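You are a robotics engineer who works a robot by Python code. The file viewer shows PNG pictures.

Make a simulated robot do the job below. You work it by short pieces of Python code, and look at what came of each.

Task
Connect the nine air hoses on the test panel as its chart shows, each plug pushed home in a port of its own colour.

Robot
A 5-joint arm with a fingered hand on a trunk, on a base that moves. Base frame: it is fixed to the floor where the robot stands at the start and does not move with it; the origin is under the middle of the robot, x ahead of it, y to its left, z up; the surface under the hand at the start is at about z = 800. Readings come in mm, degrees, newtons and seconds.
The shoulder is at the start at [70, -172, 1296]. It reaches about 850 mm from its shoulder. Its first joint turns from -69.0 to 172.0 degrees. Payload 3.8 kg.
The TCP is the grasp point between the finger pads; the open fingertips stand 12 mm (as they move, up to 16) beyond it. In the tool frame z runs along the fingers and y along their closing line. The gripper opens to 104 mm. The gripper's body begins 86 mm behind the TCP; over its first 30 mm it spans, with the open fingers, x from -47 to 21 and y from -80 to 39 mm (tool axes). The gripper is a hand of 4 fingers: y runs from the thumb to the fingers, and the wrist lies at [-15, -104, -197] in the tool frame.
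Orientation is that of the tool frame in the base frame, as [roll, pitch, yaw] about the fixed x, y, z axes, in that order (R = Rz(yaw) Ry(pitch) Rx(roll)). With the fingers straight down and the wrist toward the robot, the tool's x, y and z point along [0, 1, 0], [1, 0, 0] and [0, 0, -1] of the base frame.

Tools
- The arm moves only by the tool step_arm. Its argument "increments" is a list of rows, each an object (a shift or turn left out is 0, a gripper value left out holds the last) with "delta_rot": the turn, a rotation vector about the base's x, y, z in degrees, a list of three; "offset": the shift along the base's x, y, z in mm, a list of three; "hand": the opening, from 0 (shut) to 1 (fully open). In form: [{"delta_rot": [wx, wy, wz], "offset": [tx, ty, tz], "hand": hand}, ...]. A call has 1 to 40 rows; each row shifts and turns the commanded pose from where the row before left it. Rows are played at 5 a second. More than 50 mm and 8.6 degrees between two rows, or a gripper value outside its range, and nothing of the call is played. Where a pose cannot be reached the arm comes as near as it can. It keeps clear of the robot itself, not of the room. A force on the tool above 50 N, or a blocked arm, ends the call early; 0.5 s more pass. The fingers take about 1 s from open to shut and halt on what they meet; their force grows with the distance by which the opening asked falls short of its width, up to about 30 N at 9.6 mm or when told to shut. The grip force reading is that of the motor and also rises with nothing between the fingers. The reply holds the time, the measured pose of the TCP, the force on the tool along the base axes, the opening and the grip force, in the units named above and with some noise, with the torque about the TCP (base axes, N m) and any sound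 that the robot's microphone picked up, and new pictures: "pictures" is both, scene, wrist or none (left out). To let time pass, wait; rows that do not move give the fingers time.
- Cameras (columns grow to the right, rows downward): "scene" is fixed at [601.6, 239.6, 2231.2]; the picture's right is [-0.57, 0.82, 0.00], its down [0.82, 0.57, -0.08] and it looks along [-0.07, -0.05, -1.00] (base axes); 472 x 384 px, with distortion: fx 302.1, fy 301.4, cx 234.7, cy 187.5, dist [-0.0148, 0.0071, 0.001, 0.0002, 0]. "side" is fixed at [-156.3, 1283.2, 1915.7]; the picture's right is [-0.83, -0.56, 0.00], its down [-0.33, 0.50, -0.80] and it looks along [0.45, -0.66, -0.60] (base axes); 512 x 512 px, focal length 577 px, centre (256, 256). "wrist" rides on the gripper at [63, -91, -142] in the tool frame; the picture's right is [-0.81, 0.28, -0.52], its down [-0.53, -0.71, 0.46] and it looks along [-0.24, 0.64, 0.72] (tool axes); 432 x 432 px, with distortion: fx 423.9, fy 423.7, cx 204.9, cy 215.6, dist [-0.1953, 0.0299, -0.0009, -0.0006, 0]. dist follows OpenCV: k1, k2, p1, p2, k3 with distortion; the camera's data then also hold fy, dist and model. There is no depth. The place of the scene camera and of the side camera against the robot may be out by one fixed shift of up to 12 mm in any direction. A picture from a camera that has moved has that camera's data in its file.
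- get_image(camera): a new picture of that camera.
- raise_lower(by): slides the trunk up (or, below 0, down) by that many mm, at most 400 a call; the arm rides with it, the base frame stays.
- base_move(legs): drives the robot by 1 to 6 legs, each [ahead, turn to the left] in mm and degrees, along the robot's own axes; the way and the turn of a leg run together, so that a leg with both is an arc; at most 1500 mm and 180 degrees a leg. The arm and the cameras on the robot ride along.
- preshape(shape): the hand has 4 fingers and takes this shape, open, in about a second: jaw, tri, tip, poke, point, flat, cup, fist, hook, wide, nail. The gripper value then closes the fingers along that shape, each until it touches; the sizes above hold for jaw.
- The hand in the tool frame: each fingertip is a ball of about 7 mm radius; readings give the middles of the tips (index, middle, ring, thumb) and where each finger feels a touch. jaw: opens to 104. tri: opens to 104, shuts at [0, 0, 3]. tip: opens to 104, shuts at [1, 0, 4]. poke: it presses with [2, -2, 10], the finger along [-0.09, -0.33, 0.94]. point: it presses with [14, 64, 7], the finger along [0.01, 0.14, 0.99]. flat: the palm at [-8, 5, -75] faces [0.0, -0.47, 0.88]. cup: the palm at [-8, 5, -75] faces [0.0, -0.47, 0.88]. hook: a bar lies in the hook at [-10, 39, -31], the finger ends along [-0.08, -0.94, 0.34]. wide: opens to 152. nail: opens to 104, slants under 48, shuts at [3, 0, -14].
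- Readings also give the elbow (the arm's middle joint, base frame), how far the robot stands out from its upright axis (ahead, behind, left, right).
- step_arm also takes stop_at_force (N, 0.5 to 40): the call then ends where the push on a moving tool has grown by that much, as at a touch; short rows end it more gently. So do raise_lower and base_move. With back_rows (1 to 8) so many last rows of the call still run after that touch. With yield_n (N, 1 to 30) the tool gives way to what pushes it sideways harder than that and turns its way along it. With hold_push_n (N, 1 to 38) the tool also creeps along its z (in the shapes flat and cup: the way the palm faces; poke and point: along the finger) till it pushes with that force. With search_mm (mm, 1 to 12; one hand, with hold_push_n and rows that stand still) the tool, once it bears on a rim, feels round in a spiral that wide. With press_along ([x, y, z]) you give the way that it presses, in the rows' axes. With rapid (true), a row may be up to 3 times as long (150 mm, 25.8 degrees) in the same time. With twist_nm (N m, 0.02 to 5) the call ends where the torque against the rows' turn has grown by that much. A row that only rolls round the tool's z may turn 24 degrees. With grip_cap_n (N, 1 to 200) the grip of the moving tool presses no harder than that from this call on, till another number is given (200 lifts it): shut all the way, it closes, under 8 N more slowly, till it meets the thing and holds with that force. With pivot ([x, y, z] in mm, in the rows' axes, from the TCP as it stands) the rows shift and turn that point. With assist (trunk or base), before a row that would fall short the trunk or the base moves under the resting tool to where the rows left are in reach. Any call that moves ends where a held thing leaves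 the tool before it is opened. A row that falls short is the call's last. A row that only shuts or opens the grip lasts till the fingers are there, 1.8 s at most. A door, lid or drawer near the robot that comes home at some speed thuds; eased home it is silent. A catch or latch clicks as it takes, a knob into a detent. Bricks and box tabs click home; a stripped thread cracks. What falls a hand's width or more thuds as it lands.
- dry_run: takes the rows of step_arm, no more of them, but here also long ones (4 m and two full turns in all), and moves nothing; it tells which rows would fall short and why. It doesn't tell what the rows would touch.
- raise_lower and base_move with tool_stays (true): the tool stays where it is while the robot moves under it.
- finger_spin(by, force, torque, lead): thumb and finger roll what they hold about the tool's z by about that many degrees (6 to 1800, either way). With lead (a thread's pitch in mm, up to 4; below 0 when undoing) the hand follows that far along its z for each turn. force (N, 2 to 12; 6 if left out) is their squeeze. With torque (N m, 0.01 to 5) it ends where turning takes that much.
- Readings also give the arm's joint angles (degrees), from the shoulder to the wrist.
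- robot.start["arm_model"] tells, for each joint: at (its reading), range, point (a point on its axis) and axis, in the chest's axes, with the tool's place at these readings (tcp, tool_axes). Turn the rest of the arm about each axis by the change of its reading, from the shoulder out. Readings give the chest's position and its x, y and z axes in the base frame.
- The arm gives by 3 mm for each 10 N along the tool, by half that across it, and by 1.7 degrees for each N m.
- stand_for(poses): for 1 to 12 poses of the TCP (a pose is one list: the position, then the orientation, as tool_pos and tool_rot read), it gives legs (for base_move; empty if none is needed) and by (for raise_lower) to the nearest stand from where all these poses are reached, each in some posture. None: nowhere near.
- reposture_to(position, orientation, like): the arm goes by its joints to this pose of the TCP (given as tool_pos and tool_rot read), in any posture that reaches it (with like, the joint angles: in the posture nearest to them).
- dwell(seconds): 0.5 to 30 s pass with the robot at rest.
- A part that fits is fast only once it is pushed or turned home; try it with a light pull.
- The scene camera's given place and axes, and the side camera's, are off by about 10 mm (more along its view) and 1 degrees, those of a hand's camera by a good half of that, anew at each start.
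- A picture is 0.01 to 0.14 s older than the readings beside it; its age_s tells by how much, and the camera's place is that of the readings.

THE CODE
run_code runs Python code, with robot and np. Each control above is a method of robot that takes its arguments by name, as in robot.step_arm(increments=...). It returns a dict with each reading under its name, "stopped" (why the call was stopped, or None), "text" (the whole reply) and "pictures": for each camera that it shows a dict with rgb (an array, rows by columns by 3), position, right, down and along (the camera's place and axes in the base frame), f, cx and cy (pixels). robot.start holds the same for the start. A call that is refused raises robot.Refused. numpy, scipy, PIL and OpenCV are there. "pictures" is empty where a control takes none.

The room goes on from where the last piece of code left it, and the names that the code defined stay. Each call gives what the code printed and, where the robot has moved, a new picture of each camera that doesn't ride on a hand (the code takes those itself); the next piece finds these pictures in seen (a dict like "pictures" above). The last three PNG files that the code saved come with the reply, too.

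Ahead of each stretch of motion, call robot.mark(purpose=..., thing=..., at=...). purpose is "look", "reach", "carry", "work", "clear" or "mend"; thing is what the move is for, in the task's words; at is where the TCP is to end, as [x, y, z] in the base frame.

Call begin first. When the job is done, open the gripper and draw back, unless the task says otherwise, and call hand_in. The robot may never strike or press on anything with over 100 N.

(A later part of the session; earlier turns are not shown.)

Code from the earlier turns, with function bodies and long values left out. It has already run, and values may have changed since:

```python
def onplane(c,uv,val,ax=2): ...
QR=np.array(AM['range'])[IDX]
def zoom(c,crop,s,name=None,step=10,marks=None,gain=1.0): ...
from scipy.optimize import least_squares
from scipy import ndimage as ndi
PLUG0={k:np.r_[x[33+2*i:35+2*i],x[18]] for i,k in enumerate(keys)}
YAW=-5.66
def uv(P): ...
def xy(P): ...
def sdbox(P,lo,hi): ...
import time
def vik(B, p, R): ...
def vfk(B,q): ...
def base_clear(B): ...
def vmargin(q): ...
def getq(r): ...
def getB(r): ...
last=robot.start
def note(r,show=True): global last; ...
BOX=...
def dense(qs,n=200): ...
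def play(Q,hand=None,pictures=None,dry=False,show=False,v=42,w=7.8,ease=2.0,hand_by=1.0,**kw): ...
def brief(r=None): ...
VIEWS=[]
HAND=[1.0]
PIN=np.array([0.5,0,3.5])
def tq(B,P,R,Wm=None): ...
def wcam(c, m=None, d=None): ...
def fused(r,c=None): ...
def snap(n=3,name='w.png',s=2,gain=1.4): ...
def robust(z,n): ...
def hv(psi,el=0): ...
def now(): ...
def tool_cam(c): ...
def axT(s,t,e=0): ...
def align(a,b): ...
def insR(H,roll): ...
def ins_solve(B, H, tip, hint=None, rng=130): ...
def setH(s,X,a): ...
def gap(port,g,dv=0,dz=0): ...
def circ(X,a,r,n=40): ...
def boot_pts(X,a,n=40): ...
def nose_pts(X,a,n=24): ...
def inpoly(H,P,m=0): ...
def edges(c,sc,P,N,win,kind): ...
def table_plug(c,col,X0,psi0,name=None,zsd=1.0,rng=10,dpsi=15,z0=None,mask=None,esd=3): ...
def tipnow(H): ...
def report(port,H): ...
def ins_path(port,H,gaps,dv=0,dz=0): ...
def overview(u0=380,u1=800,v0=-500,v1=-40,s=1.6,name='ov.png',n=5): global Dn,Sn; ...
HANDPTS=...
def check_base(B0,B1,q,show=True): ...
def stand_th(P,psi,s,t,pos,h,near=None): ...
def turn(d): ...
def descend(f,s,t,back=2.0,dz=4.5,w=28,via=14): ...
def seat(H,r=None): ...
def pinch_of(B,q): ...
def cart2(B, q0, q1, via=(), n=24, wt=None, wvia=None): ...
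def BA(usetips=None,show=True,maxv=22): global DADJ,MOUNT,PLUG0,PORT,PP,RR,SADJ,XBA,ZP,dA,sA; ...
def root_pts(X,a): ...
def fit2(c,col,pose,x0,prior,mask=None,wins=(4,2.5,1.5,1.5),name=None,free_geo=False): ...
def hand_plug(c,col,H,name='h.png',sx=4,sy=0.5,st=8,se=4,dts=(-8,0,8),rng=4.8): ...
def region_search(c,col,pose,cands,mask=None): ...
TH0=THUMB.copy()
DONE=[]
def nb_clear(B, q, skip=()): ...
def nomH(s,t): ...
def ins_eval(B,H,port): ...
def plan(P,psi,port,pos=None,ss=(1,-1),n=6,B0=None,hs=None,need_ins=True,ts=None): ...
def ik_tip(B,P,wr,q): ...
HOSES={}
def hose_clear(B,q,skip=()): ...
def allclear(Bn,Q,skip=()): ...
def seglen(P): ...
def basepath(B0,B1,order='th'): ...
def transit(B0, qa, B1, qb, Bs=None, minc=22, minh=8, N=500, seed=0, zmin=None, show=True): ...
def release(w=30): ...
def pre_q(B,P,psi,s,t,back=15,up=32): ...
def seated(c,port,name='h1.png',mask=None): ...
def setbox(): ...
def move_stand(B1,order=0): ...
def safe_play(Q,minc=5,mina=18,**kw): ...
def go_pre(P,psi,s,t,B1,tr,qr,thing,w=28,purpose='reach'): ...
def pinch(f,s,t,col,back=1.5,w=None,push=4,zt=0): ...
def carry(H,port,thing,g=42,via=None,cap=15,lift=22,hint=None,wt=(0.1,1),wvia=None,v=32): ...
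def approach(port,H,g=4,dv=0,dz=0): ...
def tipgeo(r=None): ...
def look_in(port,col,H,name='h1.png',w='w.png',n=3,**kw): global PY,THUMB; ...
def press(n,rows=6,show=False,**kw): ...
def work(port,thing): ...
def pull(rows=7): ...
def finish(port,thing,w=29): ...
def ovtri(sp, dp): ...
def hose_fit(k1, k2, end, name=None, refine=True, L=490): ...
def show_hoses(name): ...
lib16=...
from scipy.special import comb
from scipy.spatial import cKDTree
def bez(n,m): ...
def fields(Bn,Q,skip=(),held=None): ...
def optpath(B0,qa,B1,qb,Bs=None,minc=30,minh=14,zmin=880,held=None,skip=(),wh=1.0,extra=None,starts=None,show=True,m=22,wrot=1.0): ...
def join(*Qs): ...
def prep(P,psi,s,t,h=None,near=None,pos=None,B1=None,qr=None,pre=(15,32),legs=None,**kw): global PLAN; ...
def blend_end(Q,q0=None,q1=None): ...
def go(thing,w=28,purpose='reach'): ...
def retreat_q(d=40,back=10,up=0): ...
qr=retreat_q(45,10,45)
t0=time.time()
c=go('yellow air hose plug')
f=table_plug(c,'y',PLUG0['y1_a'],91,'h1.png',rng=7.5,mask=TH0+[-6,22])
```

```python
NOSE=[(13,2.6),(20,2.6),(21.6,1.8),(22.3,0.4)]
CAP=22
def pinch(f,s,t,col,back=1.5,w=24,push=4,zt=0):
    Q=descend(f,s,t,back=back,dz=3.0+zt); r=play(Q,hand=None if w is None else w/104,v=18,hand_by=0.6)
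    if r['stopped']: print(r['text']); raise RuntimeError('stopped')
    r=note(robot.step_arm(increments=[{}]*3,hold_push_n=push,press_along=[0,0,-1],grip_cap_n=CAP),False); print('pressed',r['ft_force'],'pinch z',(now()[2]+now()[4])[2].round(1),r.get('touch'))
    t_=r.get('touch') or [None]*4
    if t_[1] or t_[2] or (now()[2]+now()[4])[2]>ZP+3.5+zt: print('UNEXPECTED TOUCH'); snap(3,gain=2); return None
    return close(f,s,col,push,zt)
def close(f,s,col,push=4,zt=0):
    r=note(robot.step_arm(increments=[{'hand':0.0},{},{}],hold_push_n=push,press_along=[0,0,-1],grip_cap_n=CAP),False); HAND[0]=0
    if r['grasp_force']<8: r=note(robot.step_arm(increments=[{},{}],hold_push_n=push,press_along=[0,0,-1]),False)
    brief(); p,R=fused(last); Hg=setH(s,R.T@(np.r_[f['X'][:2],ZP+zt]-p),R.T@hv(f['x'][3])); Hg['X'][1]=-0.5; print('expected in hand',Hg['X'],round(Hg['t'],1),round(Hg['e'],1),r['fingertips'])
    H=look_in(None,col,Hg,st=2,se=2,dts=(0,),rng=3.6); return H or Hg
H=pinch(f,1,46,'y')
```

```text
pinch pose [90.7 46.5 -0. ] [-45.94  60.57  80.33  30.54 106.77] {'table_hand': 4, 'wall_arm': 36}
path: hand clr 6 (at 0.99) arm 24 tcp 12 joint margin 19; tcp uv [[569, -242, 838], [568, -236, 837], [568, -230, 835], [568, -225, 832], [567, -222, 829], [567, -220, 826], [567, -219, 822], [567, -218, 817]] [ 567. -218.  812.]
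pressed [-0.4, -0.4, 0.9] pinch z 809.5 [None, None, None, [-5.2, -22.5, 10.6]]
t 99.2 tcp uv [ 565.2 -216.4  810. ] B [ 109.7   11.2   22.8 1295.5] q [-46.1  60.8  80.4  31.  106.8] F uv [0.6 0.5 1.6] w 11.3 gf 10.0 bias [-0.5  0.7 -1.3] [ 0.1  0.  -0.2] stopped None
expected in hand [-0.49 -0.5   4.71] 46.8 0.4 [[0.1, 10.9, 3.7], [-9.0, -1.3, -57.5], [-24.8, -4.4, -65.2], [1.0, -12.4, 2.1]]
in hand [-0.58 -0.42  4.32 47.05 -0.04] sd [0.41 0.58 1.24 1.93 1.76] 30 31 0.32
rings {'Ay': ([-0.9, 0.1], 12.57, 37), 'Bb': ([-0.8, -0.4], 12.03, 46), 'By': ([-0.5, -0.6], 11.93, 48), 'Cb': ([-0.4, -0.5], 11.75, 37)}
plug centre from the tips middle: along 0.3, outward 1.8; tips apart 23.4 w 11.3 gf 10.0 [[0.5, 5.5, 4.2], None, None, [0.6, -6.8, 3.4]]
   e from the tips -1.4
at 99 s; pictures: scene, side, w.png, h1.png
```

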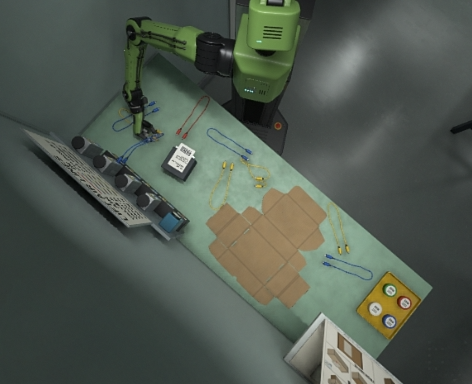

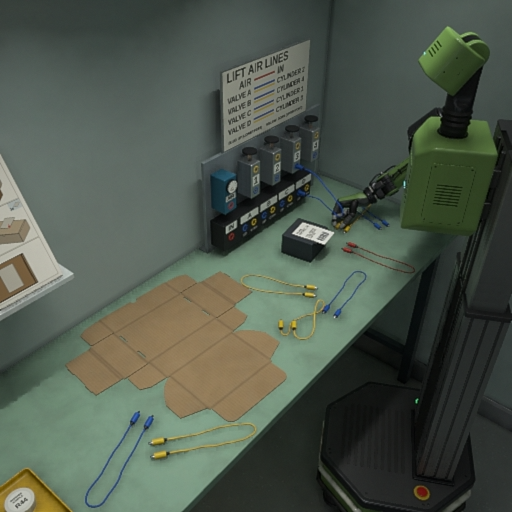

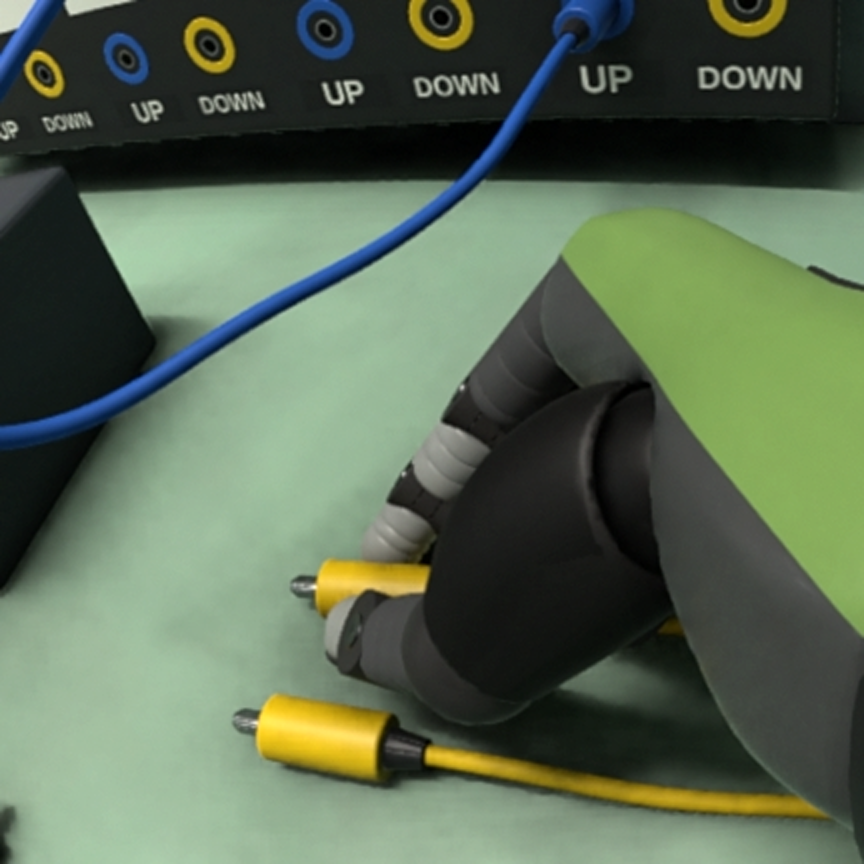

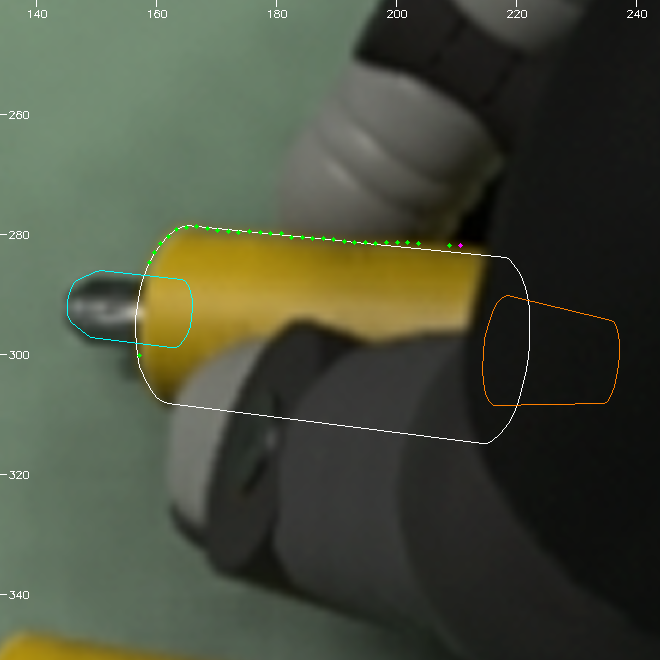

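```python
def carry2(H,port,thing,g=14,hint=None,B1=None,lift=20,skip=(),dry=False,**kw):
    global CP
    B,q0,pin,R0,bias=now(); B1=B if B1 is None else np.array(B1,float); o=ins_solve(B1,H,gap(port,g+18),hint=hint); o.sort(key=lambda o:np.abs(o[1]-q0).max()); ro,qi=o[0]
    ql=tq(B,pin-R0[:,2]*lift*0.3+[0,0,lift*0.8],R0) if lift else q0; print('roll',round(ro),qi.round(0),'clr',[round(v[0]) for v in fields(B1[None],qi[None],skip,H)[:3]])
    tr=optpath(B,ql,B1,qi,held=H,skip=skip,**{'zmin':845,'minc':25,'starts':((0.5,0),(0.5,1)),**kw}); CP=dict(H=H,port=port,thing=thing,g=g,ro=ro,B1=B1,tr=tr,ql=ql,lift=lift)
    if not dry: return carry_go()
def carry_go(v=36):
    L=CP; tr=L['tr']; H=L['H']; port=L['port']; robot.mark(purpose='carry',thing=L['thing'],at=list(gap(port,L['g']+25).round(0))); q0=getq(last)
    first=[dense([q0,L['ql']],20),tr['Q1']]
    if tr['move']:
        safe_play(join(*first),v=v,grip_cap_n=CAP)
        if L.get('legs'): drive(L['legs'],L['B1'],tr['order'])
        else: move_stand(L['B1'],tr['order'])
    B=getB(last); bias=now()[4] if tr['move'] else np.array([0,0,-2.0 if L['lift'] else 0])
    qs=[ins_solve(B,H,gap(port,g)-bias,hint=L['ro'])[0][1] for g in (L['g']+18,L['g'])]
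    if tr['move']: Q=join(blend_end(tr['Q2'],getq(last),qs[0]),dense(qs,20))
    else: Q=join(first[0],blend_end(tr['Q1'],None,qs[0]),dense(qs,20))
    safe_play(Q,v=v,grip_cap_n=CAP,ease=2.5); brief()
print(ins_eval(getB(last),H,'Dy'))
carry2(H,'Dy','yellow air hose plug to valve D yellow port',dry=True)
```

```text
[]
roll 94 [ -42.   66.   74.   31. -121.] clr [23, 39, 38]
path cost 1751 order 0 length 155 clr hand 20 (inner 24) arm 32 hoses 14 (inner 14) margin 18 mid q [ -50.   73.   68.   77. -103.] 
   pinch [[566, -218, 829], [589, -244, 842], [614, -256, 845], [638, -262, 847], [655, -264, 849], [669, -269, 850], [681, -273, 860], [691, -273, 870]]
at 99 s; pictures: none, as the robot has not moved
```

```python
def ins_stands(H,port,ths=None,hs=None,pos=None,n=8,skip=()):
    B0=getB(last); q0=getq(last); out=[]; pos=B0[:2] if pos is None else pos
    for th in (B0[2]+np.arange(-60,61,5.) if ths is None else ths):
        for h in ([B0[3]] if hs is None else hs):
            B=np.array([*pos,th,h])
            if base_clear(B[None])[0]<25: continue
            for o in ins_eval(B,H,port):
                if o['m']>4 and o['ch']>2 and o['ca']>22 and o['nb']>2:
                    o['hose']=round(fields(B[None],o['q'][None],skip+(port,),H)[2][0]); o['B']=B.round(1)
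                    o['cost']=round(abs(th-B0[2])*0.5+(5 if abs(th-B0[2])>.3 else 0)+abs(h-B0[3])/15+(5 if abs(h-B0[3])>2 else 0)+max(0,15-o['m'])+np.abs(o['q']-q0).max()/15+max(0,12-o['nb'])+max(0,12-o['hose'])*0.6,1); out.append(o)
    out.sort(key=lambda o:o['cost'])
    for o in out[:n]: print(o)
    return out
io=ins_stands(H,'Dy')
```

```text
{'roll': 19, 'q': array([ -4.,  39.,  99., -71., 144.]), 'm': 22, 'ch': 23, 'ca': 100, 'nb': 16, 'hose': 20, 'B': array([ 109.7,   11.2,   12.8, 1295.5]), 'cost': np.float64(16.8)}
{'roll': 16, 'q': array([-11.,  46., 101., -72., 153.]), 'm': 12, 'ch': 23, 'ca': 79, 'nb': 16, 'hose': 13, 'B': array([ 109.7,   11.2,   17.8, 1295.5]), 'cost': np.float64(17.4)}
{'roll': 22, 'q': array([  2.,  32.,  97., -70., 135.]), 'm': 32, 'ch': 23, 'ca': 120, 'nb': 17, 'hose': 17, 'B': array([ 109.7,   11.2,    7.8, 1295.5]), 'cost': np.float64(19.2)}
{'roll': 25, 'q': array([  8.,  26.,  95., -70., 128.]), 'm': 40, 'ch': 23, 'ca': 120, 'nb': 18, 'hose': 23, 'B': array([ 109.7,   11.2,    2.8, 1295.5]), 'cost': np.float64(21.7)}
{'roll': 28, 'q': array([ 12.,  20.,  92., -69., 122.]), 'm': 43, 'ch': 23, 'ca': 121, 'nb': 18, 'hose': 25, 'B': array([ 109.7,   11.2,   -2.2, 1295.5]), 'cost': np.float64(24.2)}
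{'roll': 31, 'q': array([ 16.,  14.,  89., -68., 116.]), 'm': 37, 'ch': 23, 'ca': 121, 'nb': 19, 'hose': 25, 'B': array([ 109.7,   11.2,   -7.2, 1295.5]), 'cost': np.float64(26.6)}
{'roll': 34, 'q': array([ 20.,   8.,  85., -67., 112.]), 'm': 31, 'ch': 23, 'ca': 120, 'nb': 19, 'hose': 26, 'B': array([ 109.7,   11.2,  -12.2, 1295.5]), 'cost': np.float64(29.0)}
{'roll': 37, 'q': array([ 23.,   2.,  81., -67., 107.]), 'm': 25, 'ch': 24, 'ca': 122, 'nb': 20, 'hose': 18, 'B': array([ 109.7,   11.2,  -17.2, 1295.5]), 'cost': np.float64(31.5)}
at 99 s; pictures: none, as the robot has not moved
```

```python
B=getB(last); carry2(H,'Dy','yellow air hose plug to valve D yellow port',B1=[B[0],B[1],12.8,B[3]],hint=19,dry=True)
if CP['tr']['cost']<9000:
    carry_go(); H1=look_in('Dy','y',H,st=2.5,se=2)
```

```text
roll 20 [-12.  42. 107. -72. 150.] clr [31, 98, 19]
path cost 26032 order 0 length 339 clr hand 20 (inner 24) arm 32 hoses -1 (inner -1) margin 5 mid q [-31.  56. 106. -52. 163.] 
   pinch [[566, -218, 829], [657, -197, 848], [698, -221, 849], [647, -320, 849], [661, -309, 853], [677, -288, 857], [691, -273, 871]]
at 99 s; pictures: none, as the robot has not moved
```

```python
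src=lib16[lib16.index('def optpath'):lib16.index('def join')]
src=src.replace("if up:\n","if np.ndim(up):\n                q_=ik_tip(B0,xy(up),qm[3:],qm); qm=qm if q_ is None else np.clip(q_,QR[:,0]+5,QR[:,1]-5)\n            elif up:\n")
exec(src)
carry2(H,'Dy','yellow air hose plug to valve D yellow port',B1=[B[0],B[1],12.8,B[3]],hint=19,dry=True,wh=3,m=28,starts=((0.9,[620,-285,865]),(0.6,[600,-280,865])),minh=10)
```

```text
roll 20 [-12.  42. 107. -72. 150.] clr [31, 98, 19]
path cost 69490 order 0 length 352 clr hand 20 (inner 20) arm 33 hoses -3 (inner -3) margin 3 mid q [-33.  55. 106. -41. 166.] 
   pinch [[566, -218, 829], [697, -219, 854], [687, -185, 845], [642, -283, 845], [667, -283, 848], [680, -279, 852], [691, -273, 871]]
at 99 s; pictures: none, as the robot has not moved
```

```python
B1=np.array([B[0],B[1],12.8,B[3]]); q0=getq(last)
for P_ in ([620,-285,865],[660,-285,865],[690,-280,870],[690,-270,900],[640,-260,870]):
    for wr in ((0,125),(-30,140),(-55,150),(-72,160)):
        q=ik_tip(B,xy(P_),wr,[-30,55,100,0,0])
        if q is None: continue
        a=fields(np.array([B,B1]),np.array([q,q]),(),H); print(P_,q.round(0),'at 22.8',[round(v[0]) for v in a[:3]],'at 12.8',[round(v[1]) for v in a[:3]],a[3][1].round(0))
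```

```text
[620, -285, 865] [-52.  76. 119. -72. 160.] at 22.8 [53, 34, 34] at 12.8 [53, -5, 85] [ 559. -369.  865.]
[660, -285, 865] [-39.  65. 113. -72. 160.] at 22.8 [55, 43, 31] at 12.8 [55, 10, 85] [ 598. -376.  865.]
[690, -280, 870] [-44.  76. 108. -55. 150.] at 22.8 [34, 39, 25] at 12.8 [55, -2, 85] [ 629. -377.  870.]
[690, -280, 870] [-31.  60. 109. -72. 160.] at 22.8 [32, 57, 25] at 12.8 [60, 24, 85] [ 629. -377.  870.]
[690, -270, 900] [-37.  70. 114. -72. 160.] at 22.8 [33, 43, 29] at 12.8 [79, 5, 85] [ 630. -367.  900.]
[640, -260, 870] [-43.  68. 118. -72. 160.] at 22.8 [60, 38, 10] at 12.8 [60, 3, 85] [ 583. -348.  870.]
at 99 s; pictures: none, as the robot has not moved
```

```python
T_=H['X']+H['a']*21.3; ro=np.arange(-20,70,5.)
for Bx in (B,B+[0,0,0,-40],B+[0,0,0,40],B+[0,0,0,90],B+[0,0,-3,0]):
  for g in (30,-8):
    R_=np.array([insR(H,r) for r in ro]); q,e=vik(np.tile(Bx,(len(ro),1)),gap('Dy',g)-R_@T_,R_); print(Bx.round(1),g,e.round(1),q[6].round(0))
io=ins_stands(H,'Dy',ths=[B[2]],hs=B[3]+np.arange(-100,190,20.))
```

```text
[ 109.7   11.2   22.8 1295.5] 30 [41.5 35.1 28.6 22.1 15.6  9.4  3.6 -1.6 -5.7 -8.5 -9.4 -7.8  nan  nan  nan  nan  nan  nan] [-26.  53. 109. -77. 166.]
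[ 109.7   11.2   22.8 1295.5] -8 [ 40.5  34.2  27.8  21.4  15.    8.7   2.7  -2.8  -7.5 -11.3 -13.8 -15.  -14.6 -13.  -10.7  -8.3  -6.7  -6.1] [-18.  51. 102. -75. 160.]
[ 109.7   11.2   22.8 1255.5] 30 [ 37.   30.2  23.2  16.2   9.2   2.5  -3.6  -8.6 -11.6   nan   nan   nan   nan   nan   nan   nan   nan   nan] [-30.  64. 115. -81. 176.]
[ 109.7   11.2   22.8 1255.5] -8 [ 36.4  29.8  23.   16.1   9.2   2.6  -3.7  -9.2 -13.6 -16.    nan   nan   nan   nan   nan   nan   nan   nan] [-21.  59. 108. -79. 166.]
[ 109.7   11.2   22.8 1335.5] 30 [45.1 39.1 33.  26.9 20.7 14.8  9.1  3.9 -0.6 -4.3 -7.  -8.7 -9.3 -9.1 -8.4 -7.5 -6.8 -6.5] [-23.  45. 102. -71. 160.]
[ 109.7   11.2   22.8 1335.5] -8 [ 44.   38.   31.9  25.8  19.7  13.7   7.9   2.5  -2.5  -6.7 -10.2 -12.9 -14.6 -15.6 -16.1 -16.2 -16.2 -16.3] [-15.  44.  95. -69. 155.]
[ 109.7   11.2   22.8 1385.5] 30 [ 48.8  43.1  37.3  31.5  25.7  20.   14.5   9.3   4.6   0.3  -3.3  -6.3  -8.7 -10.5 -11.8 -12.8 -13.7 -14.6] [-19.  38.  91. -62. 153.]
[ 109.7   11.2   22.8 1385.5] -8 [ 47.5  41.8  36.1  30.2  24.4  18.7  13.1   7.7   2.7  -1.9  -5.9  -9.5 -12.4 -14.8 -16.8 -18.4 -19.9 -21.2] [-12.  37.  84. -60. 149.]
[ 109.7   11.2   19.8 1295.5] 30 [ 44.4  38.1  31.7  25.2  18.7  12.3   6.1   0.4  -4.5  -8.5 -11.2 -12.5 -12.1 -10.2  -7.1  -3.8  -1.5  -0.8] [-20.  48. 108. -77. 157.]
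[ 109.7   11.2   19.8 1295.5] -8 [ 43.3  37.2  30.9  24.5  18.1  11.7   5.5  -0.4  -5.8 -10.5 -14.2 -17.  -18.6 -19.2 -18.9 -18.2 -17.4 -16.8] [-13.  45. 101. -75. 151.]
{'roll': 29, 'q': array([ -9.,  36.,  67., -37., 158.]), 'm': 8, 'ch': 23, 'ca': 121, 'nb': 18, 'hose': 17, 'B': array([ 109.7,   11.2,   22.8, 1455.5]), 'cost': np.float64(27.2)}
{'roll': 30, 'q': array([ -7.,  35.,  60., -32., 157.]), 'm': 9, 'ch': 23, 'ca': 122, 'nb': 19, 'hose': 29, 'B': array([ 109.7,   11.2,   22.8, 1475.5]), 'cost': np.float64(27.2)}
{'roll': 27, 'q': array([-12.,  38.,  73., -41., 159.]), 'm': 6, 'ch': 23, 'ca': 121, 'nb': 18, 'hose': 17, 'B': array([ 109.7,   11.2,   22.8, 1435.5]), 'cost': np.float64(28.1)}
{'roll': 2, 'q': array([-18.,  60., 113., -90., 159.]), 'm': 5, 'ch': 22, 'ca': 57, 'nb': 11, 'hose': -20, 'B': array([ 109.7,   11.2,   22.8, 1215.5]), 'cost': np.float64(48.6)}
{'roll': -1, 'q': array([-18.,  62., 115., -93., 157.]), 'm': 7, 'ch': 22, 'ca': 56, 'nb': 9, 'hose': -27, 'B': array([ 109.7,   11.2,   22.8, 1195.5]), 'cost': np.float64(54.3)}
at 99 s; pictures: none, as the robot has not moved
```

```python
(ro,qi),=ins_solve(B,H,gap('Dy',14),hint=13); print(ro,qi)
B,q0,pin,R0,bias=now(); (ro,qi),=ins_solve(B,H,gap('Dy',12)+[0,0,1.0],hint=13)
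for wt in ((0.05,1),(0.05,0.8)):
  for via in ([[570,-224,828],[630,-250,850],[685,-270,866]],[[572,-222,826],[640,-248,840],[690,-268,862]]):
    Q=cart2(B,q0,qi,[xy(v) for v in via],wt=wt)
    if Q is None: print('none'); continue
    ch,ca,cn,P,_=fields(np.tile(B,(len(Q),1)),Q,(),H); print(wt,ch[8:].min().round(),ca.min().round(),cn.min().round(),vmargin(Q).min().round(1),Q[::30].round(0).tolist())
```

```text
12.83422643455167 [-24.2   54.74 106.34 -73.79 167.46]
none
none
none
none
at 99 s; pictures: none, as the robot has not moved
```

```python
carry2(H,'Dy','yellow air hose plug to valve D yellow port',g=8,hint=13,dry=True,wh=2,m=28,minh=10,minc=18,zmin=835,starts=((0.5,0),(0.5,[640,-260,850]),(0.5,[660,-300,860])))
tr=CP['tr']; ch,ca,cn,P,R_=fields(tr['Bn'],tr['Q'],(),H)
for i in range(0,len(P),5): a=uv(R_[i]@H['a']); print(P[i].round(0),tr['Q'][i].round(0),round(ch[i]),round(ca[i]),round(cn[i]),'axis',a.round(2))
```

```text
roll 13 [-27.  56. 108. -74. 170.] clr [25, 69, 18]
path cost 1623 order 0 length 187 clr hand 18 (inner 18) arm 34 hoses 10 (inner 10) margin 2 mid q [-46.  74.  96. -11. 209.] 
   pinch [[566, -218, 829], [600, -216, 836], [639, -223, 837], [669, -232, 837], [689, -243, 836], [701, -253, 837], [704, -263, 848], [697, -273, 871]]
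[ 566. -218.  829.] [-47.  65.  79.  37. 110.] 20 34 14 axis [-0.18  0.98  0.04]
[ 590. -215.  835.] [-47.  66.  80.  31. 126.] 21 34 12 axis [0.02 0.99 0.11]
[ 615. -218.  836.] [-46.  68.  83.  22. 138.] 20 35 12 axis [0.2  0.97 0.11]
[ 639. -223.  837.] [-46.  69.  85.  14. 149.] 19 35 11 axis [0.37 0.92 0.09]
[ 659. -228.  837.] [-45.  70.  87.   5. 158.] 19 35 11 axis [0.54 0.84 0.08]
[ 675. -234.  837.] [-44.  69.  90.  -5. 165.] 18 37 10 axis [0.68 0.73 0.07]
[ 687. -241.  836.] [-42.  67.  93. -15. 169.] 18 38 10 axis [0.78 0.62 0.06]
[ 696. -248.  836.] [-40.  65.  95. -25. 170.] 19 42 10 axis [0.86 0.51 0.05]
[ 702. -255.  837.] [-36.  62.  98. -37. 169.] 21 48 10 axis [0.91 0.4  0.03]
[ 704. -261.  844.] [-33.  59. 102. -50. 168.] 18 55 10 axis [0.96 0.28 0.01]
[ 702. -267.  856.] [-30.  57. 105. -63. 168.] 19 63 13 axis [ 0.99  0.14 -0.  ]
[ 697. -273.  871.] [-27.  56. 108. -74. 170.] 25 69 18 axis [1. 0. 0.]
at 99 s; pictures: none, as the robot has not moved
```

```python
carry_go(v=28); H1=look_in('Dy','y',H,st=2.5,se=2)
```

```text
path clr hand -3 arm 34 plugs/hoses 11 margin 2 [[565, -214, 809], [629, -221, 837], [689, -242, 836], [704, -260, 844], [715, -273, 873]]
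t 103.4 tcp uv [ 711.8 -273.4  872.8] B [ 109.7   10.6   22.8 1295.3] q [-22.7  54.1 104.9 -73.2 166. ] F uv [ 0.2 -0.4 -0.6] w 11.4 gf 9.9 bias [-0.8  1.   0.6] [ 0.  -0.   0.1] stopped None
in hand [-0.84 -0.32  6.23 47.74 -0.04] sd [0.43 0.58 1.26 2.39 1.84] 38 38 0.52
rings {'Dy': ([-0.5, -0.9], 12.06, 43)}
plug centre from the tips middle: along 0.8, outward 3.7; tips apart 22.4 w 11.4 gf 9.9 [[0.2, 6.2, 4.3], None, None, [0.5, -7.0, 4.3]]
   e from the tips -5.2
nose-port uv [-6.3 -0.4 -2.3] axis off deg [ 0.3 -0.6]
at 104 s; pictures: scene, side, w.png, h1.png
```

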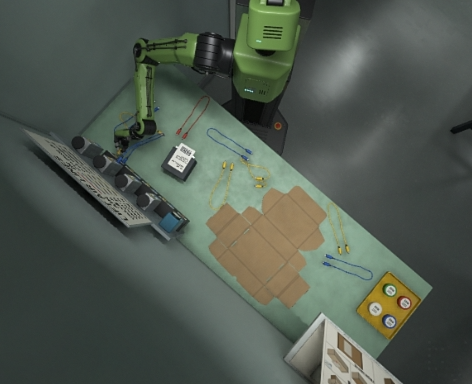

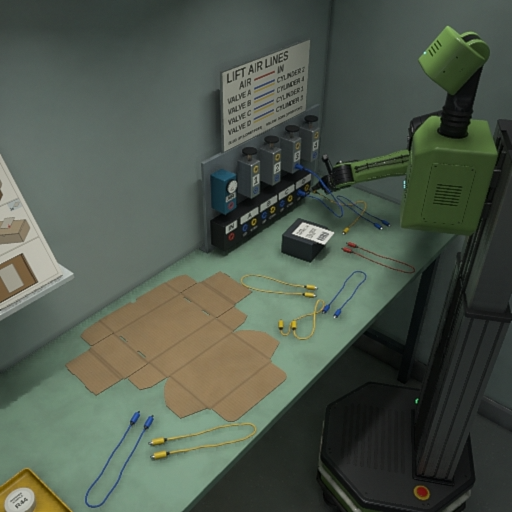

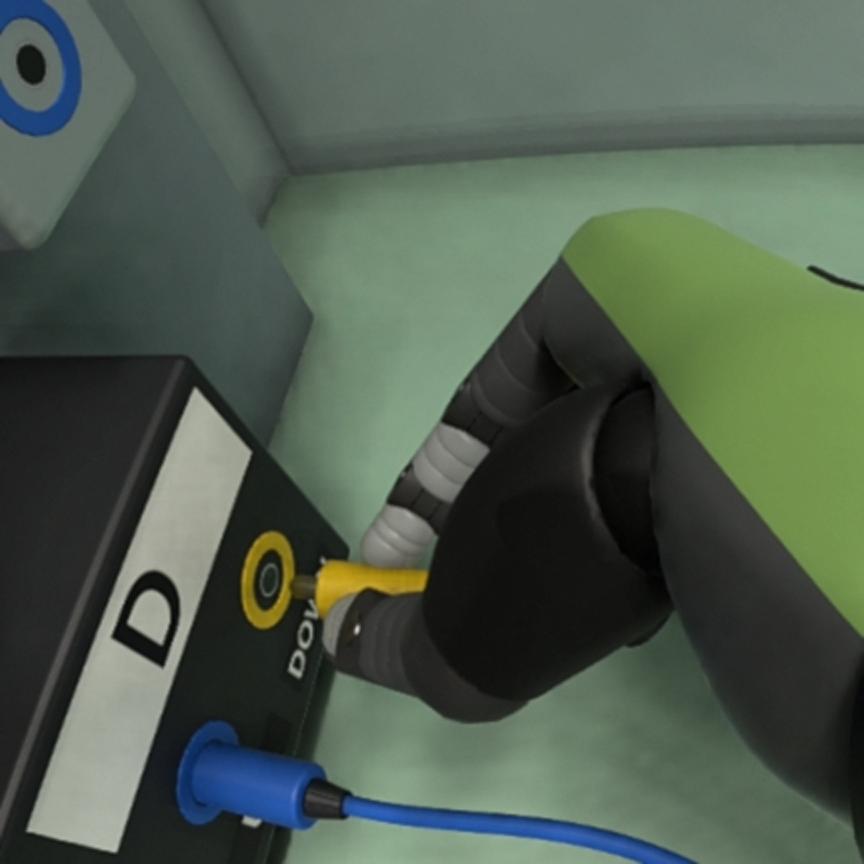

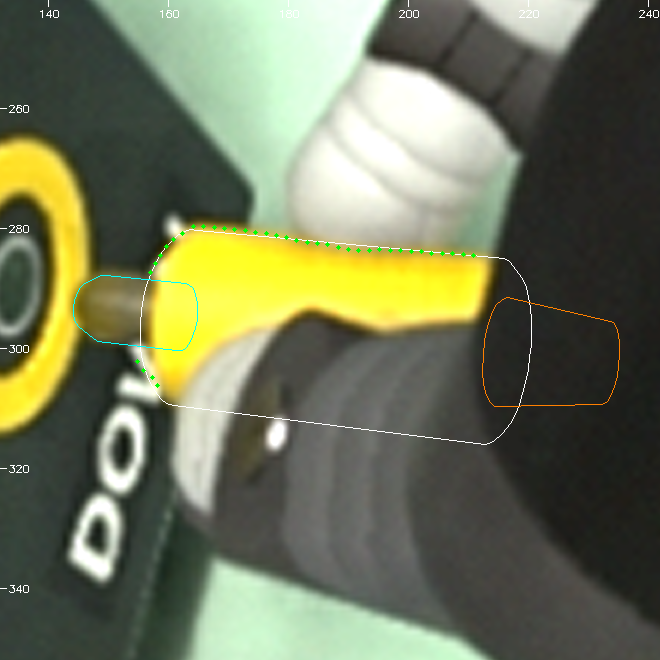

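```python
def enter(port,thing,dv=0,dz=0,du=2.5,n=8,rows=4):
    work(port,thing); rws=[{'offset':list(xy([du*0.4,dv*0.7,dz*0.7]))},{'offset':list(xy([du*0.6,dv*0.3,dz*0.3]))}]
    r=note(robot.step_arm(increments=rws+[{}]*rows,hold_push_n=n,press_along=list(hv(YAW))),False); brief(); print('   heard',r.get('heard'),r.get('touch'),r['stopped']); return r
H=H1; enter('Dy','yellow air hose plug into valve D yellow port',dv=-0.2,dz=1.1,du=3); H2=look_in('Dy','y',H,st=3,se=3)
```

```text
t 105.7 tcp uv [ 720.4 -274.1  873. ] B [ 109.7   10.6   22.8 1295.3] q [-20.7  53.3 103.4 -72.8 164.1] F uv [-0.6 -0.9  0.3] w 0.0 gf 2.9 bias [-1.4 -0.5  0.1] [-0.   0.  -0.1] stopped stopped in row 4: the held thing left the tool; the commanded pose is now the measured one
   heard None None stopped in row 4: the held thing left the tool; the commanded pose is now the measured one
in-hand fit failed
rings {'Dy': ([-1.0, -0.8], 12.18, 39)}
at 106 s; pictures: scene, side, w.png
```

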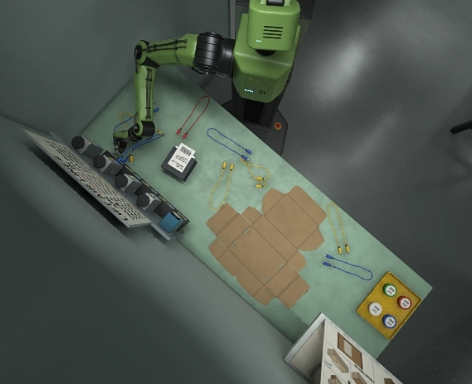

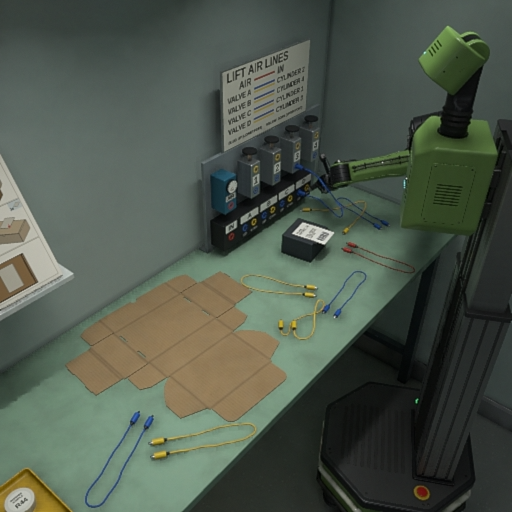

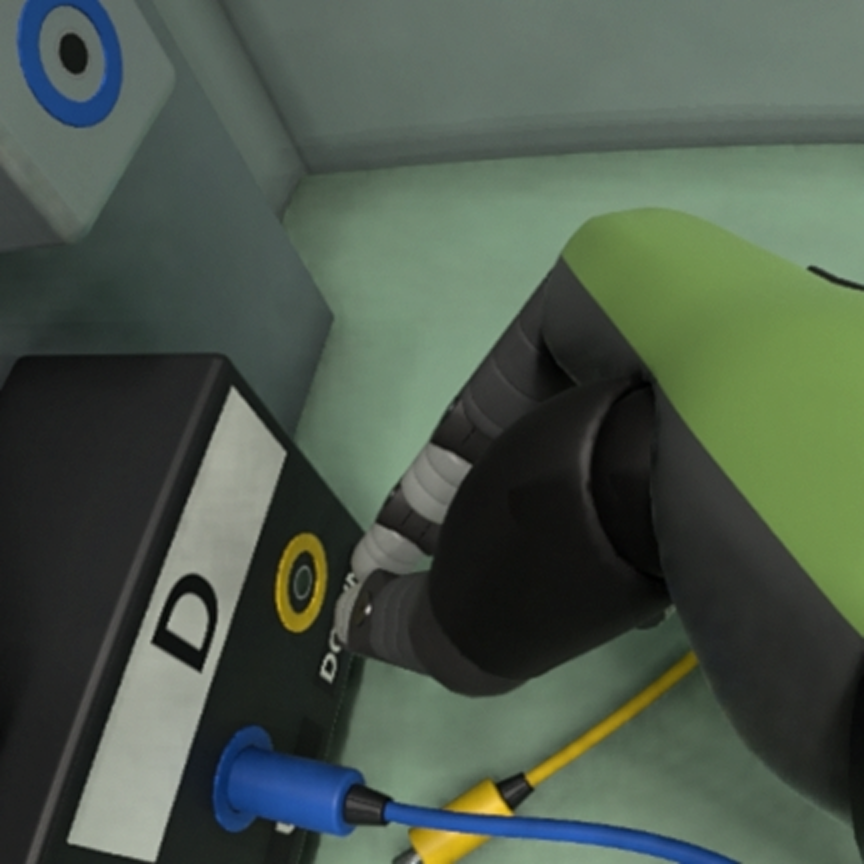

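```python
c=VIEWS[-1]; overview(); w=wcam(c); X0=onplane(w,(230,413),ZP); X1=onplane(w,(256,396),ZP); d=X0-X1; print(uv(X0),np.degrees(np.arctan2(d[1],d[0])))
zoom(c,(170,330,330,432),6,'a.png',gain=1.3)
```

```text
[ 712.23 -230.91  806.87] 37.28581139006523
at 106 s; pictures: ov.png, a.png
```

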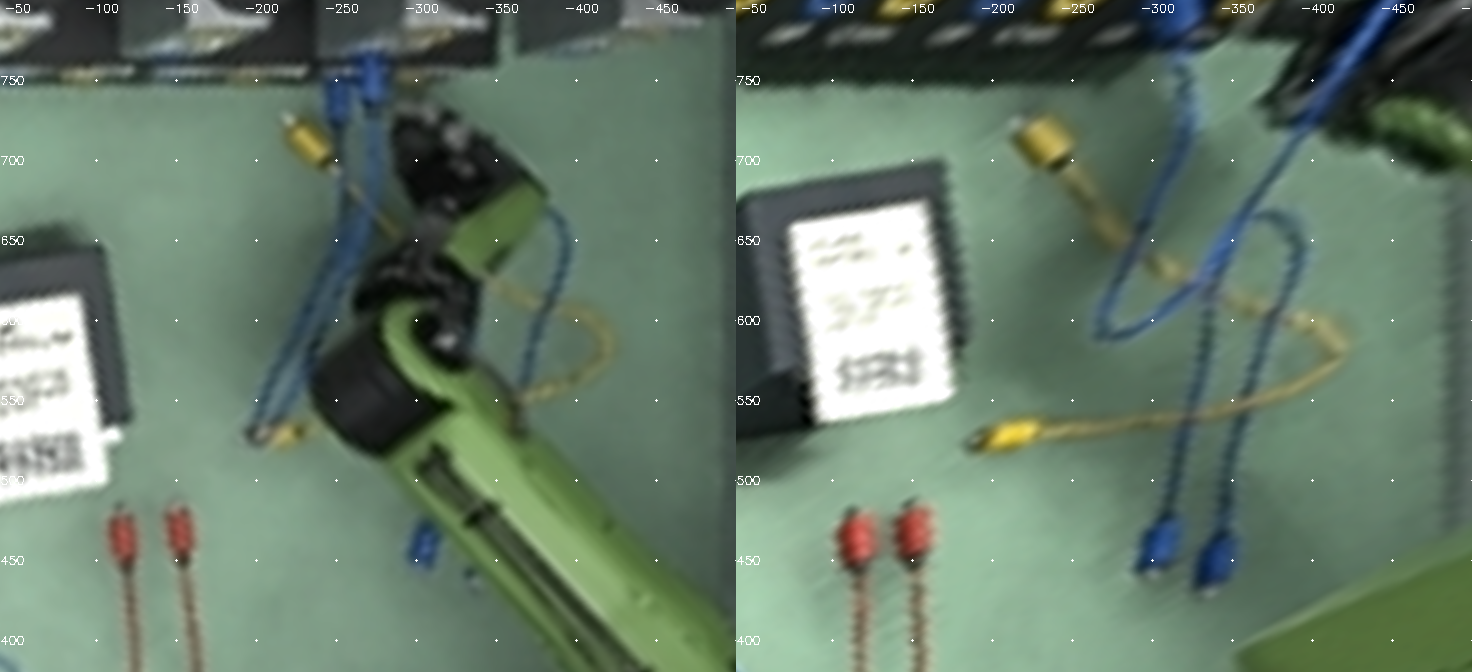

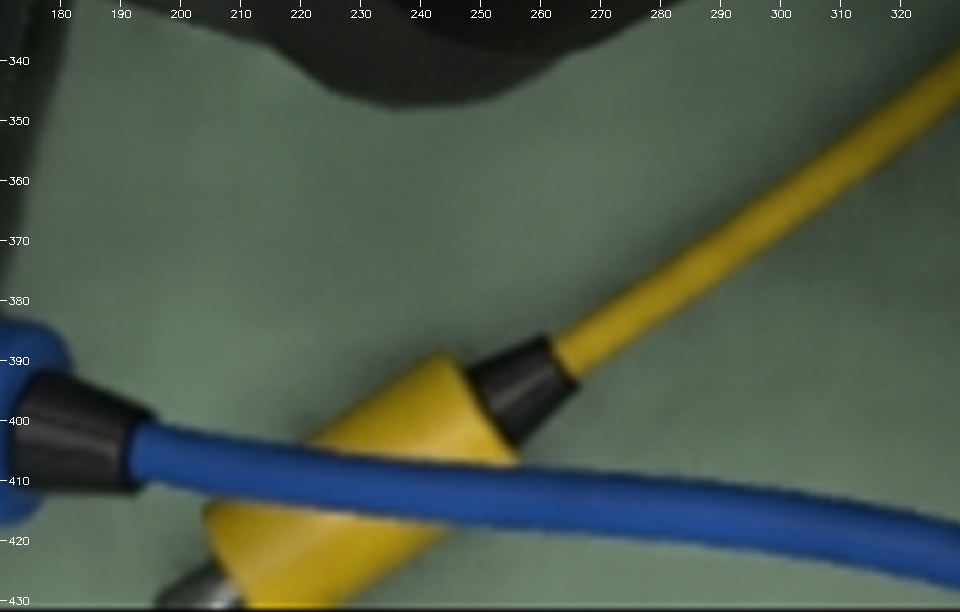

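```python
c=snap(3,gain=1.5); w=wcam(c); overview()
pose=lambda x:(np.r_[x[:2],ZP],hv(x[2]))
f=fit2(w,'y',pose,[*X0[:2],37],lambda x:[0],name='h1.png',mask=np.array([(190,397),(330,412),(330,430),(190,414)],np.float32)); print(uv(f['X']),f['x'],f['n'],f['N'],f['sd'])
fa=dict(f); fa['x']=np.r_[f['X'],f['x'][2],0]
opts=plan(fa['X'],fa['x'][3],'Dy',n=8)
```

```text
[ 711.77 -231.44  806.87] [ 685.56 -300.31   38.02] 49 49 [0.15 0.12 0.35]
17.3 s 1 t 47 B [ 109.7   10.6   11.6 1295.3] q [-12.  37.  88. -25. 105.] clr 4 84 32 m 54 ins {'roll': 20, 'q': array([ -3.,  37.,  99., -71., 142.]), 'm': 25, 'ch': 24, 'ca': 105, 'nb': 16}
17.6 s 1 t 44 B [ 109.7   10.6   13.1 1295.3] q [-13.  39.  89. -29. 106.] clr 7 92 30 m 53 ins {'roll': 17, 'q': array([ -3.,  39.,  99., -74., 140.]), 'm': 27, 'ch': 23, 'ca': 104, 'nb': 15}
17.9 s 1 t 49 B [ 109.7   10.6   10.7 1295.3] q [-11.  35.  86. -23. 104.] clr 2 78 34 m 55 ins {'roll': 22, 'q': array([ -3.,  36.,  99., -68., 143.]), 'm': 23, 'ch': 25, 'ca': 106, 'nb': 16}
23.0 s 1 t 47 B [ 109.7   10.6   12.  1280. ] q [-13.  39.  91. -28. 108.] clr 4 84 32 m 53 ins {'roll': 19, 'q': array([ -3.,  39., 102., -74., 142.]), 'm': 24, 'ch': 24, 'ca': 99, 'nb': 15}
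23.1 s 1 t 44 B [ 109.7   10.6   13.7 1280. ] q [-15.  41.  93. -32. 109.] clr 7 92 30 m 51 ins {'roll': 15, 'q': array([ -3.,  40., 102., -77., 140.]), 'm': 26, 'ch': 23, 'ca': 97, 'nb': 15}
23.6 s 1 t 49 B [ 109.7   10.6   11.  1280. ] q [-12.  38.  90. -25. 107.] clr 2 78 34 m 54 ins {'roll': 21, 'q': array([ -3.,  38., 102., -71., 143.]), 'm': 23, 'ch': 25, 'ca': 100, 'nb': 16}
24.5 s 1 t 47 B [ 109.7   10.6   10.9 1320. ] q [ -9.  33.  82. -21. 101.] clr 4 84 32 m 56 ins {'roll': 23, 'q': array([ -2.,  35.,  95., -66., 141.]), 'm': 26, 'ch': 24, 'ca': 116, 'nb': 16}
24.6 s 1 t 44 B [ 109.7   10.6   15.2 1240. ] q [-20.  50. 100. -37. 120.] clr 7 66 30 m 44 ins {'roll': 11, 'q': array([ -4.,  45., 108., -85., 141.]), 'm': 25, 'ch': 23, 'ca': 83, 'nb': 14}
at 106 s; pictures: w.png, ov.png, h1.png
```

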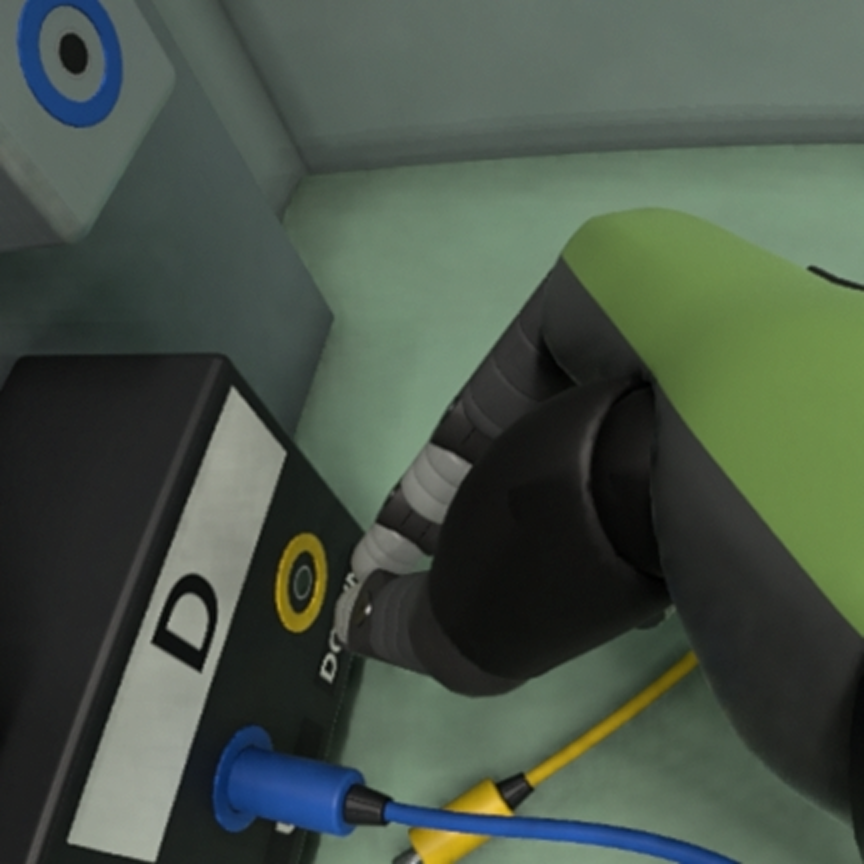

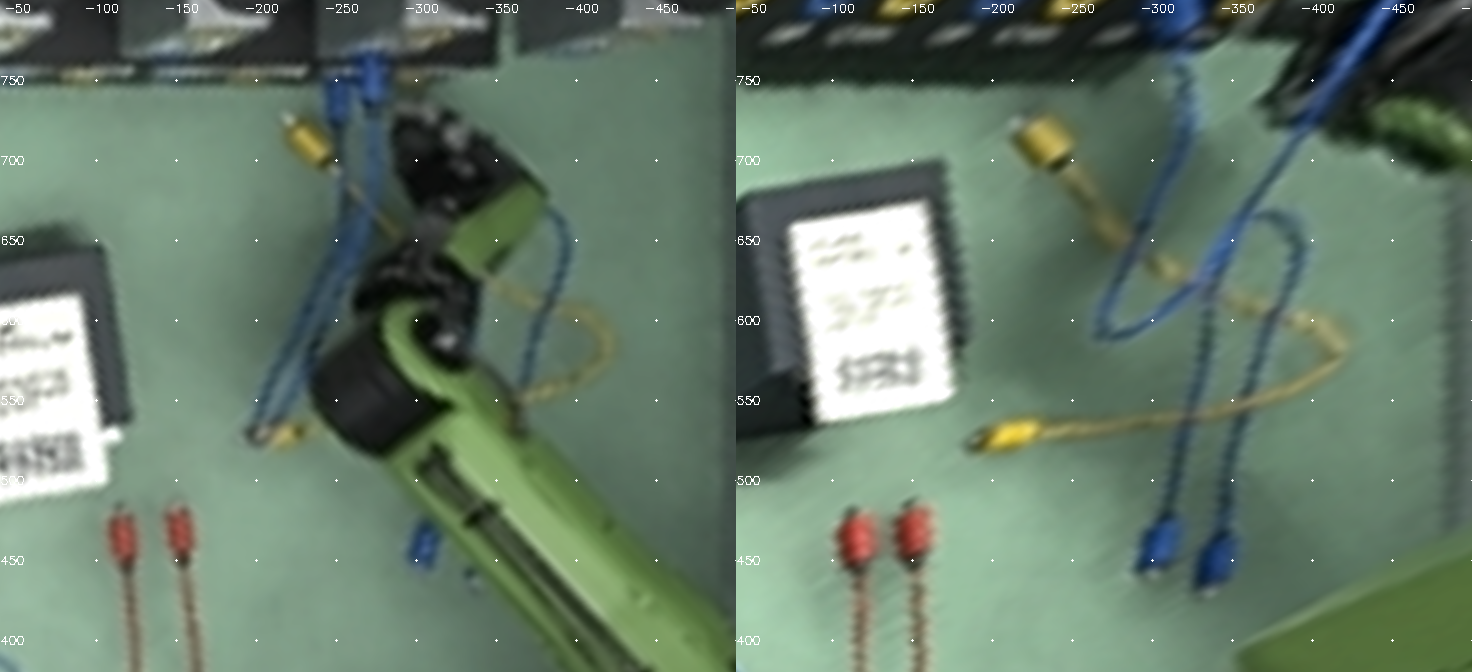

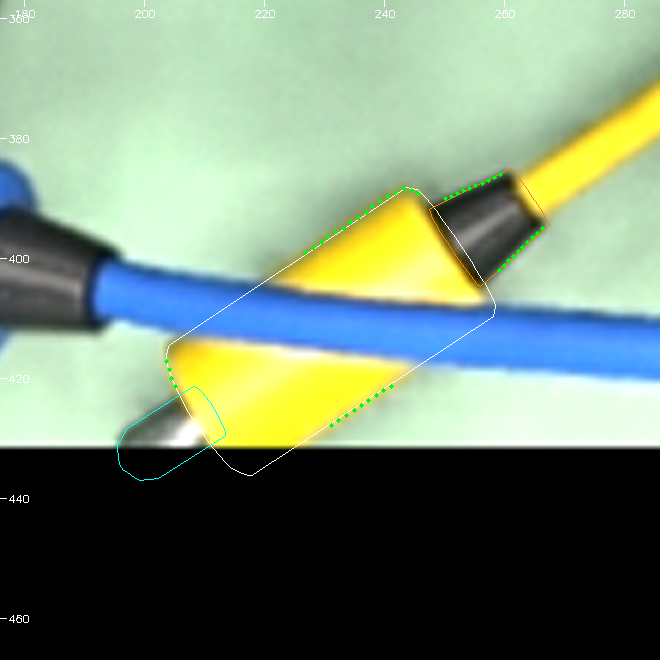

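```python
B,q0,pin,R0,bias=now(); qr=[tq(B,pin+xy([-10,-2,0]),R0)]
tr=prep(fa['X'],fa['x'][3],1,48,near=11,pre=(26,24),qr=qr,wh=2,m=24,minh=8,minc=15,zmin=830,starts=((0.5,0),(0.1,0),(0.9,0),(0.5,[680,-260,840])))
```

```text
stand [ 109.7   10.6   11.1 1295.3] pre q [-17.  43.  93. -26. 112.] clr [22, 84, 14]
path cost 2421 order 0 length 328 clr hand 17 (inner 17) arm 32 hoses 8 (inner 8) margin 5 mid q [-29.  55. 103. -59. 152.] 
   pinch [[715, -275, 871], [698, -267, 845], [690, -262, 829], [621, -374, 829], [644, -338, 829], [671, -290, 831], [693, -249, 831]]
at 106 s; pictures: none, as the robot has not moved
```

```python
tr=prep(fa['X'],fa['x'][3],1,48,near=11,pre=(26,24),qr=qr,wh=2,m=24,minh=8,minc=22,zmin=850,starts=((0.5,0),(0.1,0),(0.5,[685,-265,850])))
if tr['cost']<9000:
    c=go('fallen yellow air hose plug',w=27,purpose='mend'); f=table_plug(c,'y',fa['X'],fa['x'][3],'h1.png',rng=5,mask=TH0+[-6,22])
```

```text
stand [ 109.7   10.6   11.1 1295.3] pre q [-17.  43.  93. -26. 112.] clr [22, 84, 14]
path cost 2560 order 0 length 308 clr hand 20 (inner 21) arm 42 hoses 8 (inner 8) margin 5 mid q [-24.  53. 103. -67. 158.] 
   pinch [[715, -275, 871], [712, -266, 858], [711, -264, 850], [640, -380, 850], [669, -332, 852], [689, -287, 846], [693, -249, 831]]
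  path clr hand 7 arm 78 plugs/hoses 7 margin 6 [[725, -273, 871], [718, -274, 871], [713, -270, 866], [711, -265, 855], [711, -264, 850]]
  path clr hand 19 arm 42 plugs/hoses 17 margin 14 [[640, -383, 850], [662, -347, 851], [680, -312, 850], [690, -280, 844], [693, -249, 831]]
t 110.7 tcp uv [ 688.7 -250.   833.7] B [ 109.7   10.6   11.  1295.3] q [-17.3  42.7  93.5 -25.7 112.4] F uv [0.2 0.6 0.5] w 26.4 gf 0.1 bias [-1.5  1.3  0.5] [-0.   0.  -0.1] stopped None
on bench [ 712.8  -230.69  806.86] [38.42  0.23] sd [0.8  0.1  0.95 0.8  1.32] 55 56 0.18
at 111 s; pictures: scene, side, w.png, h1.png
```

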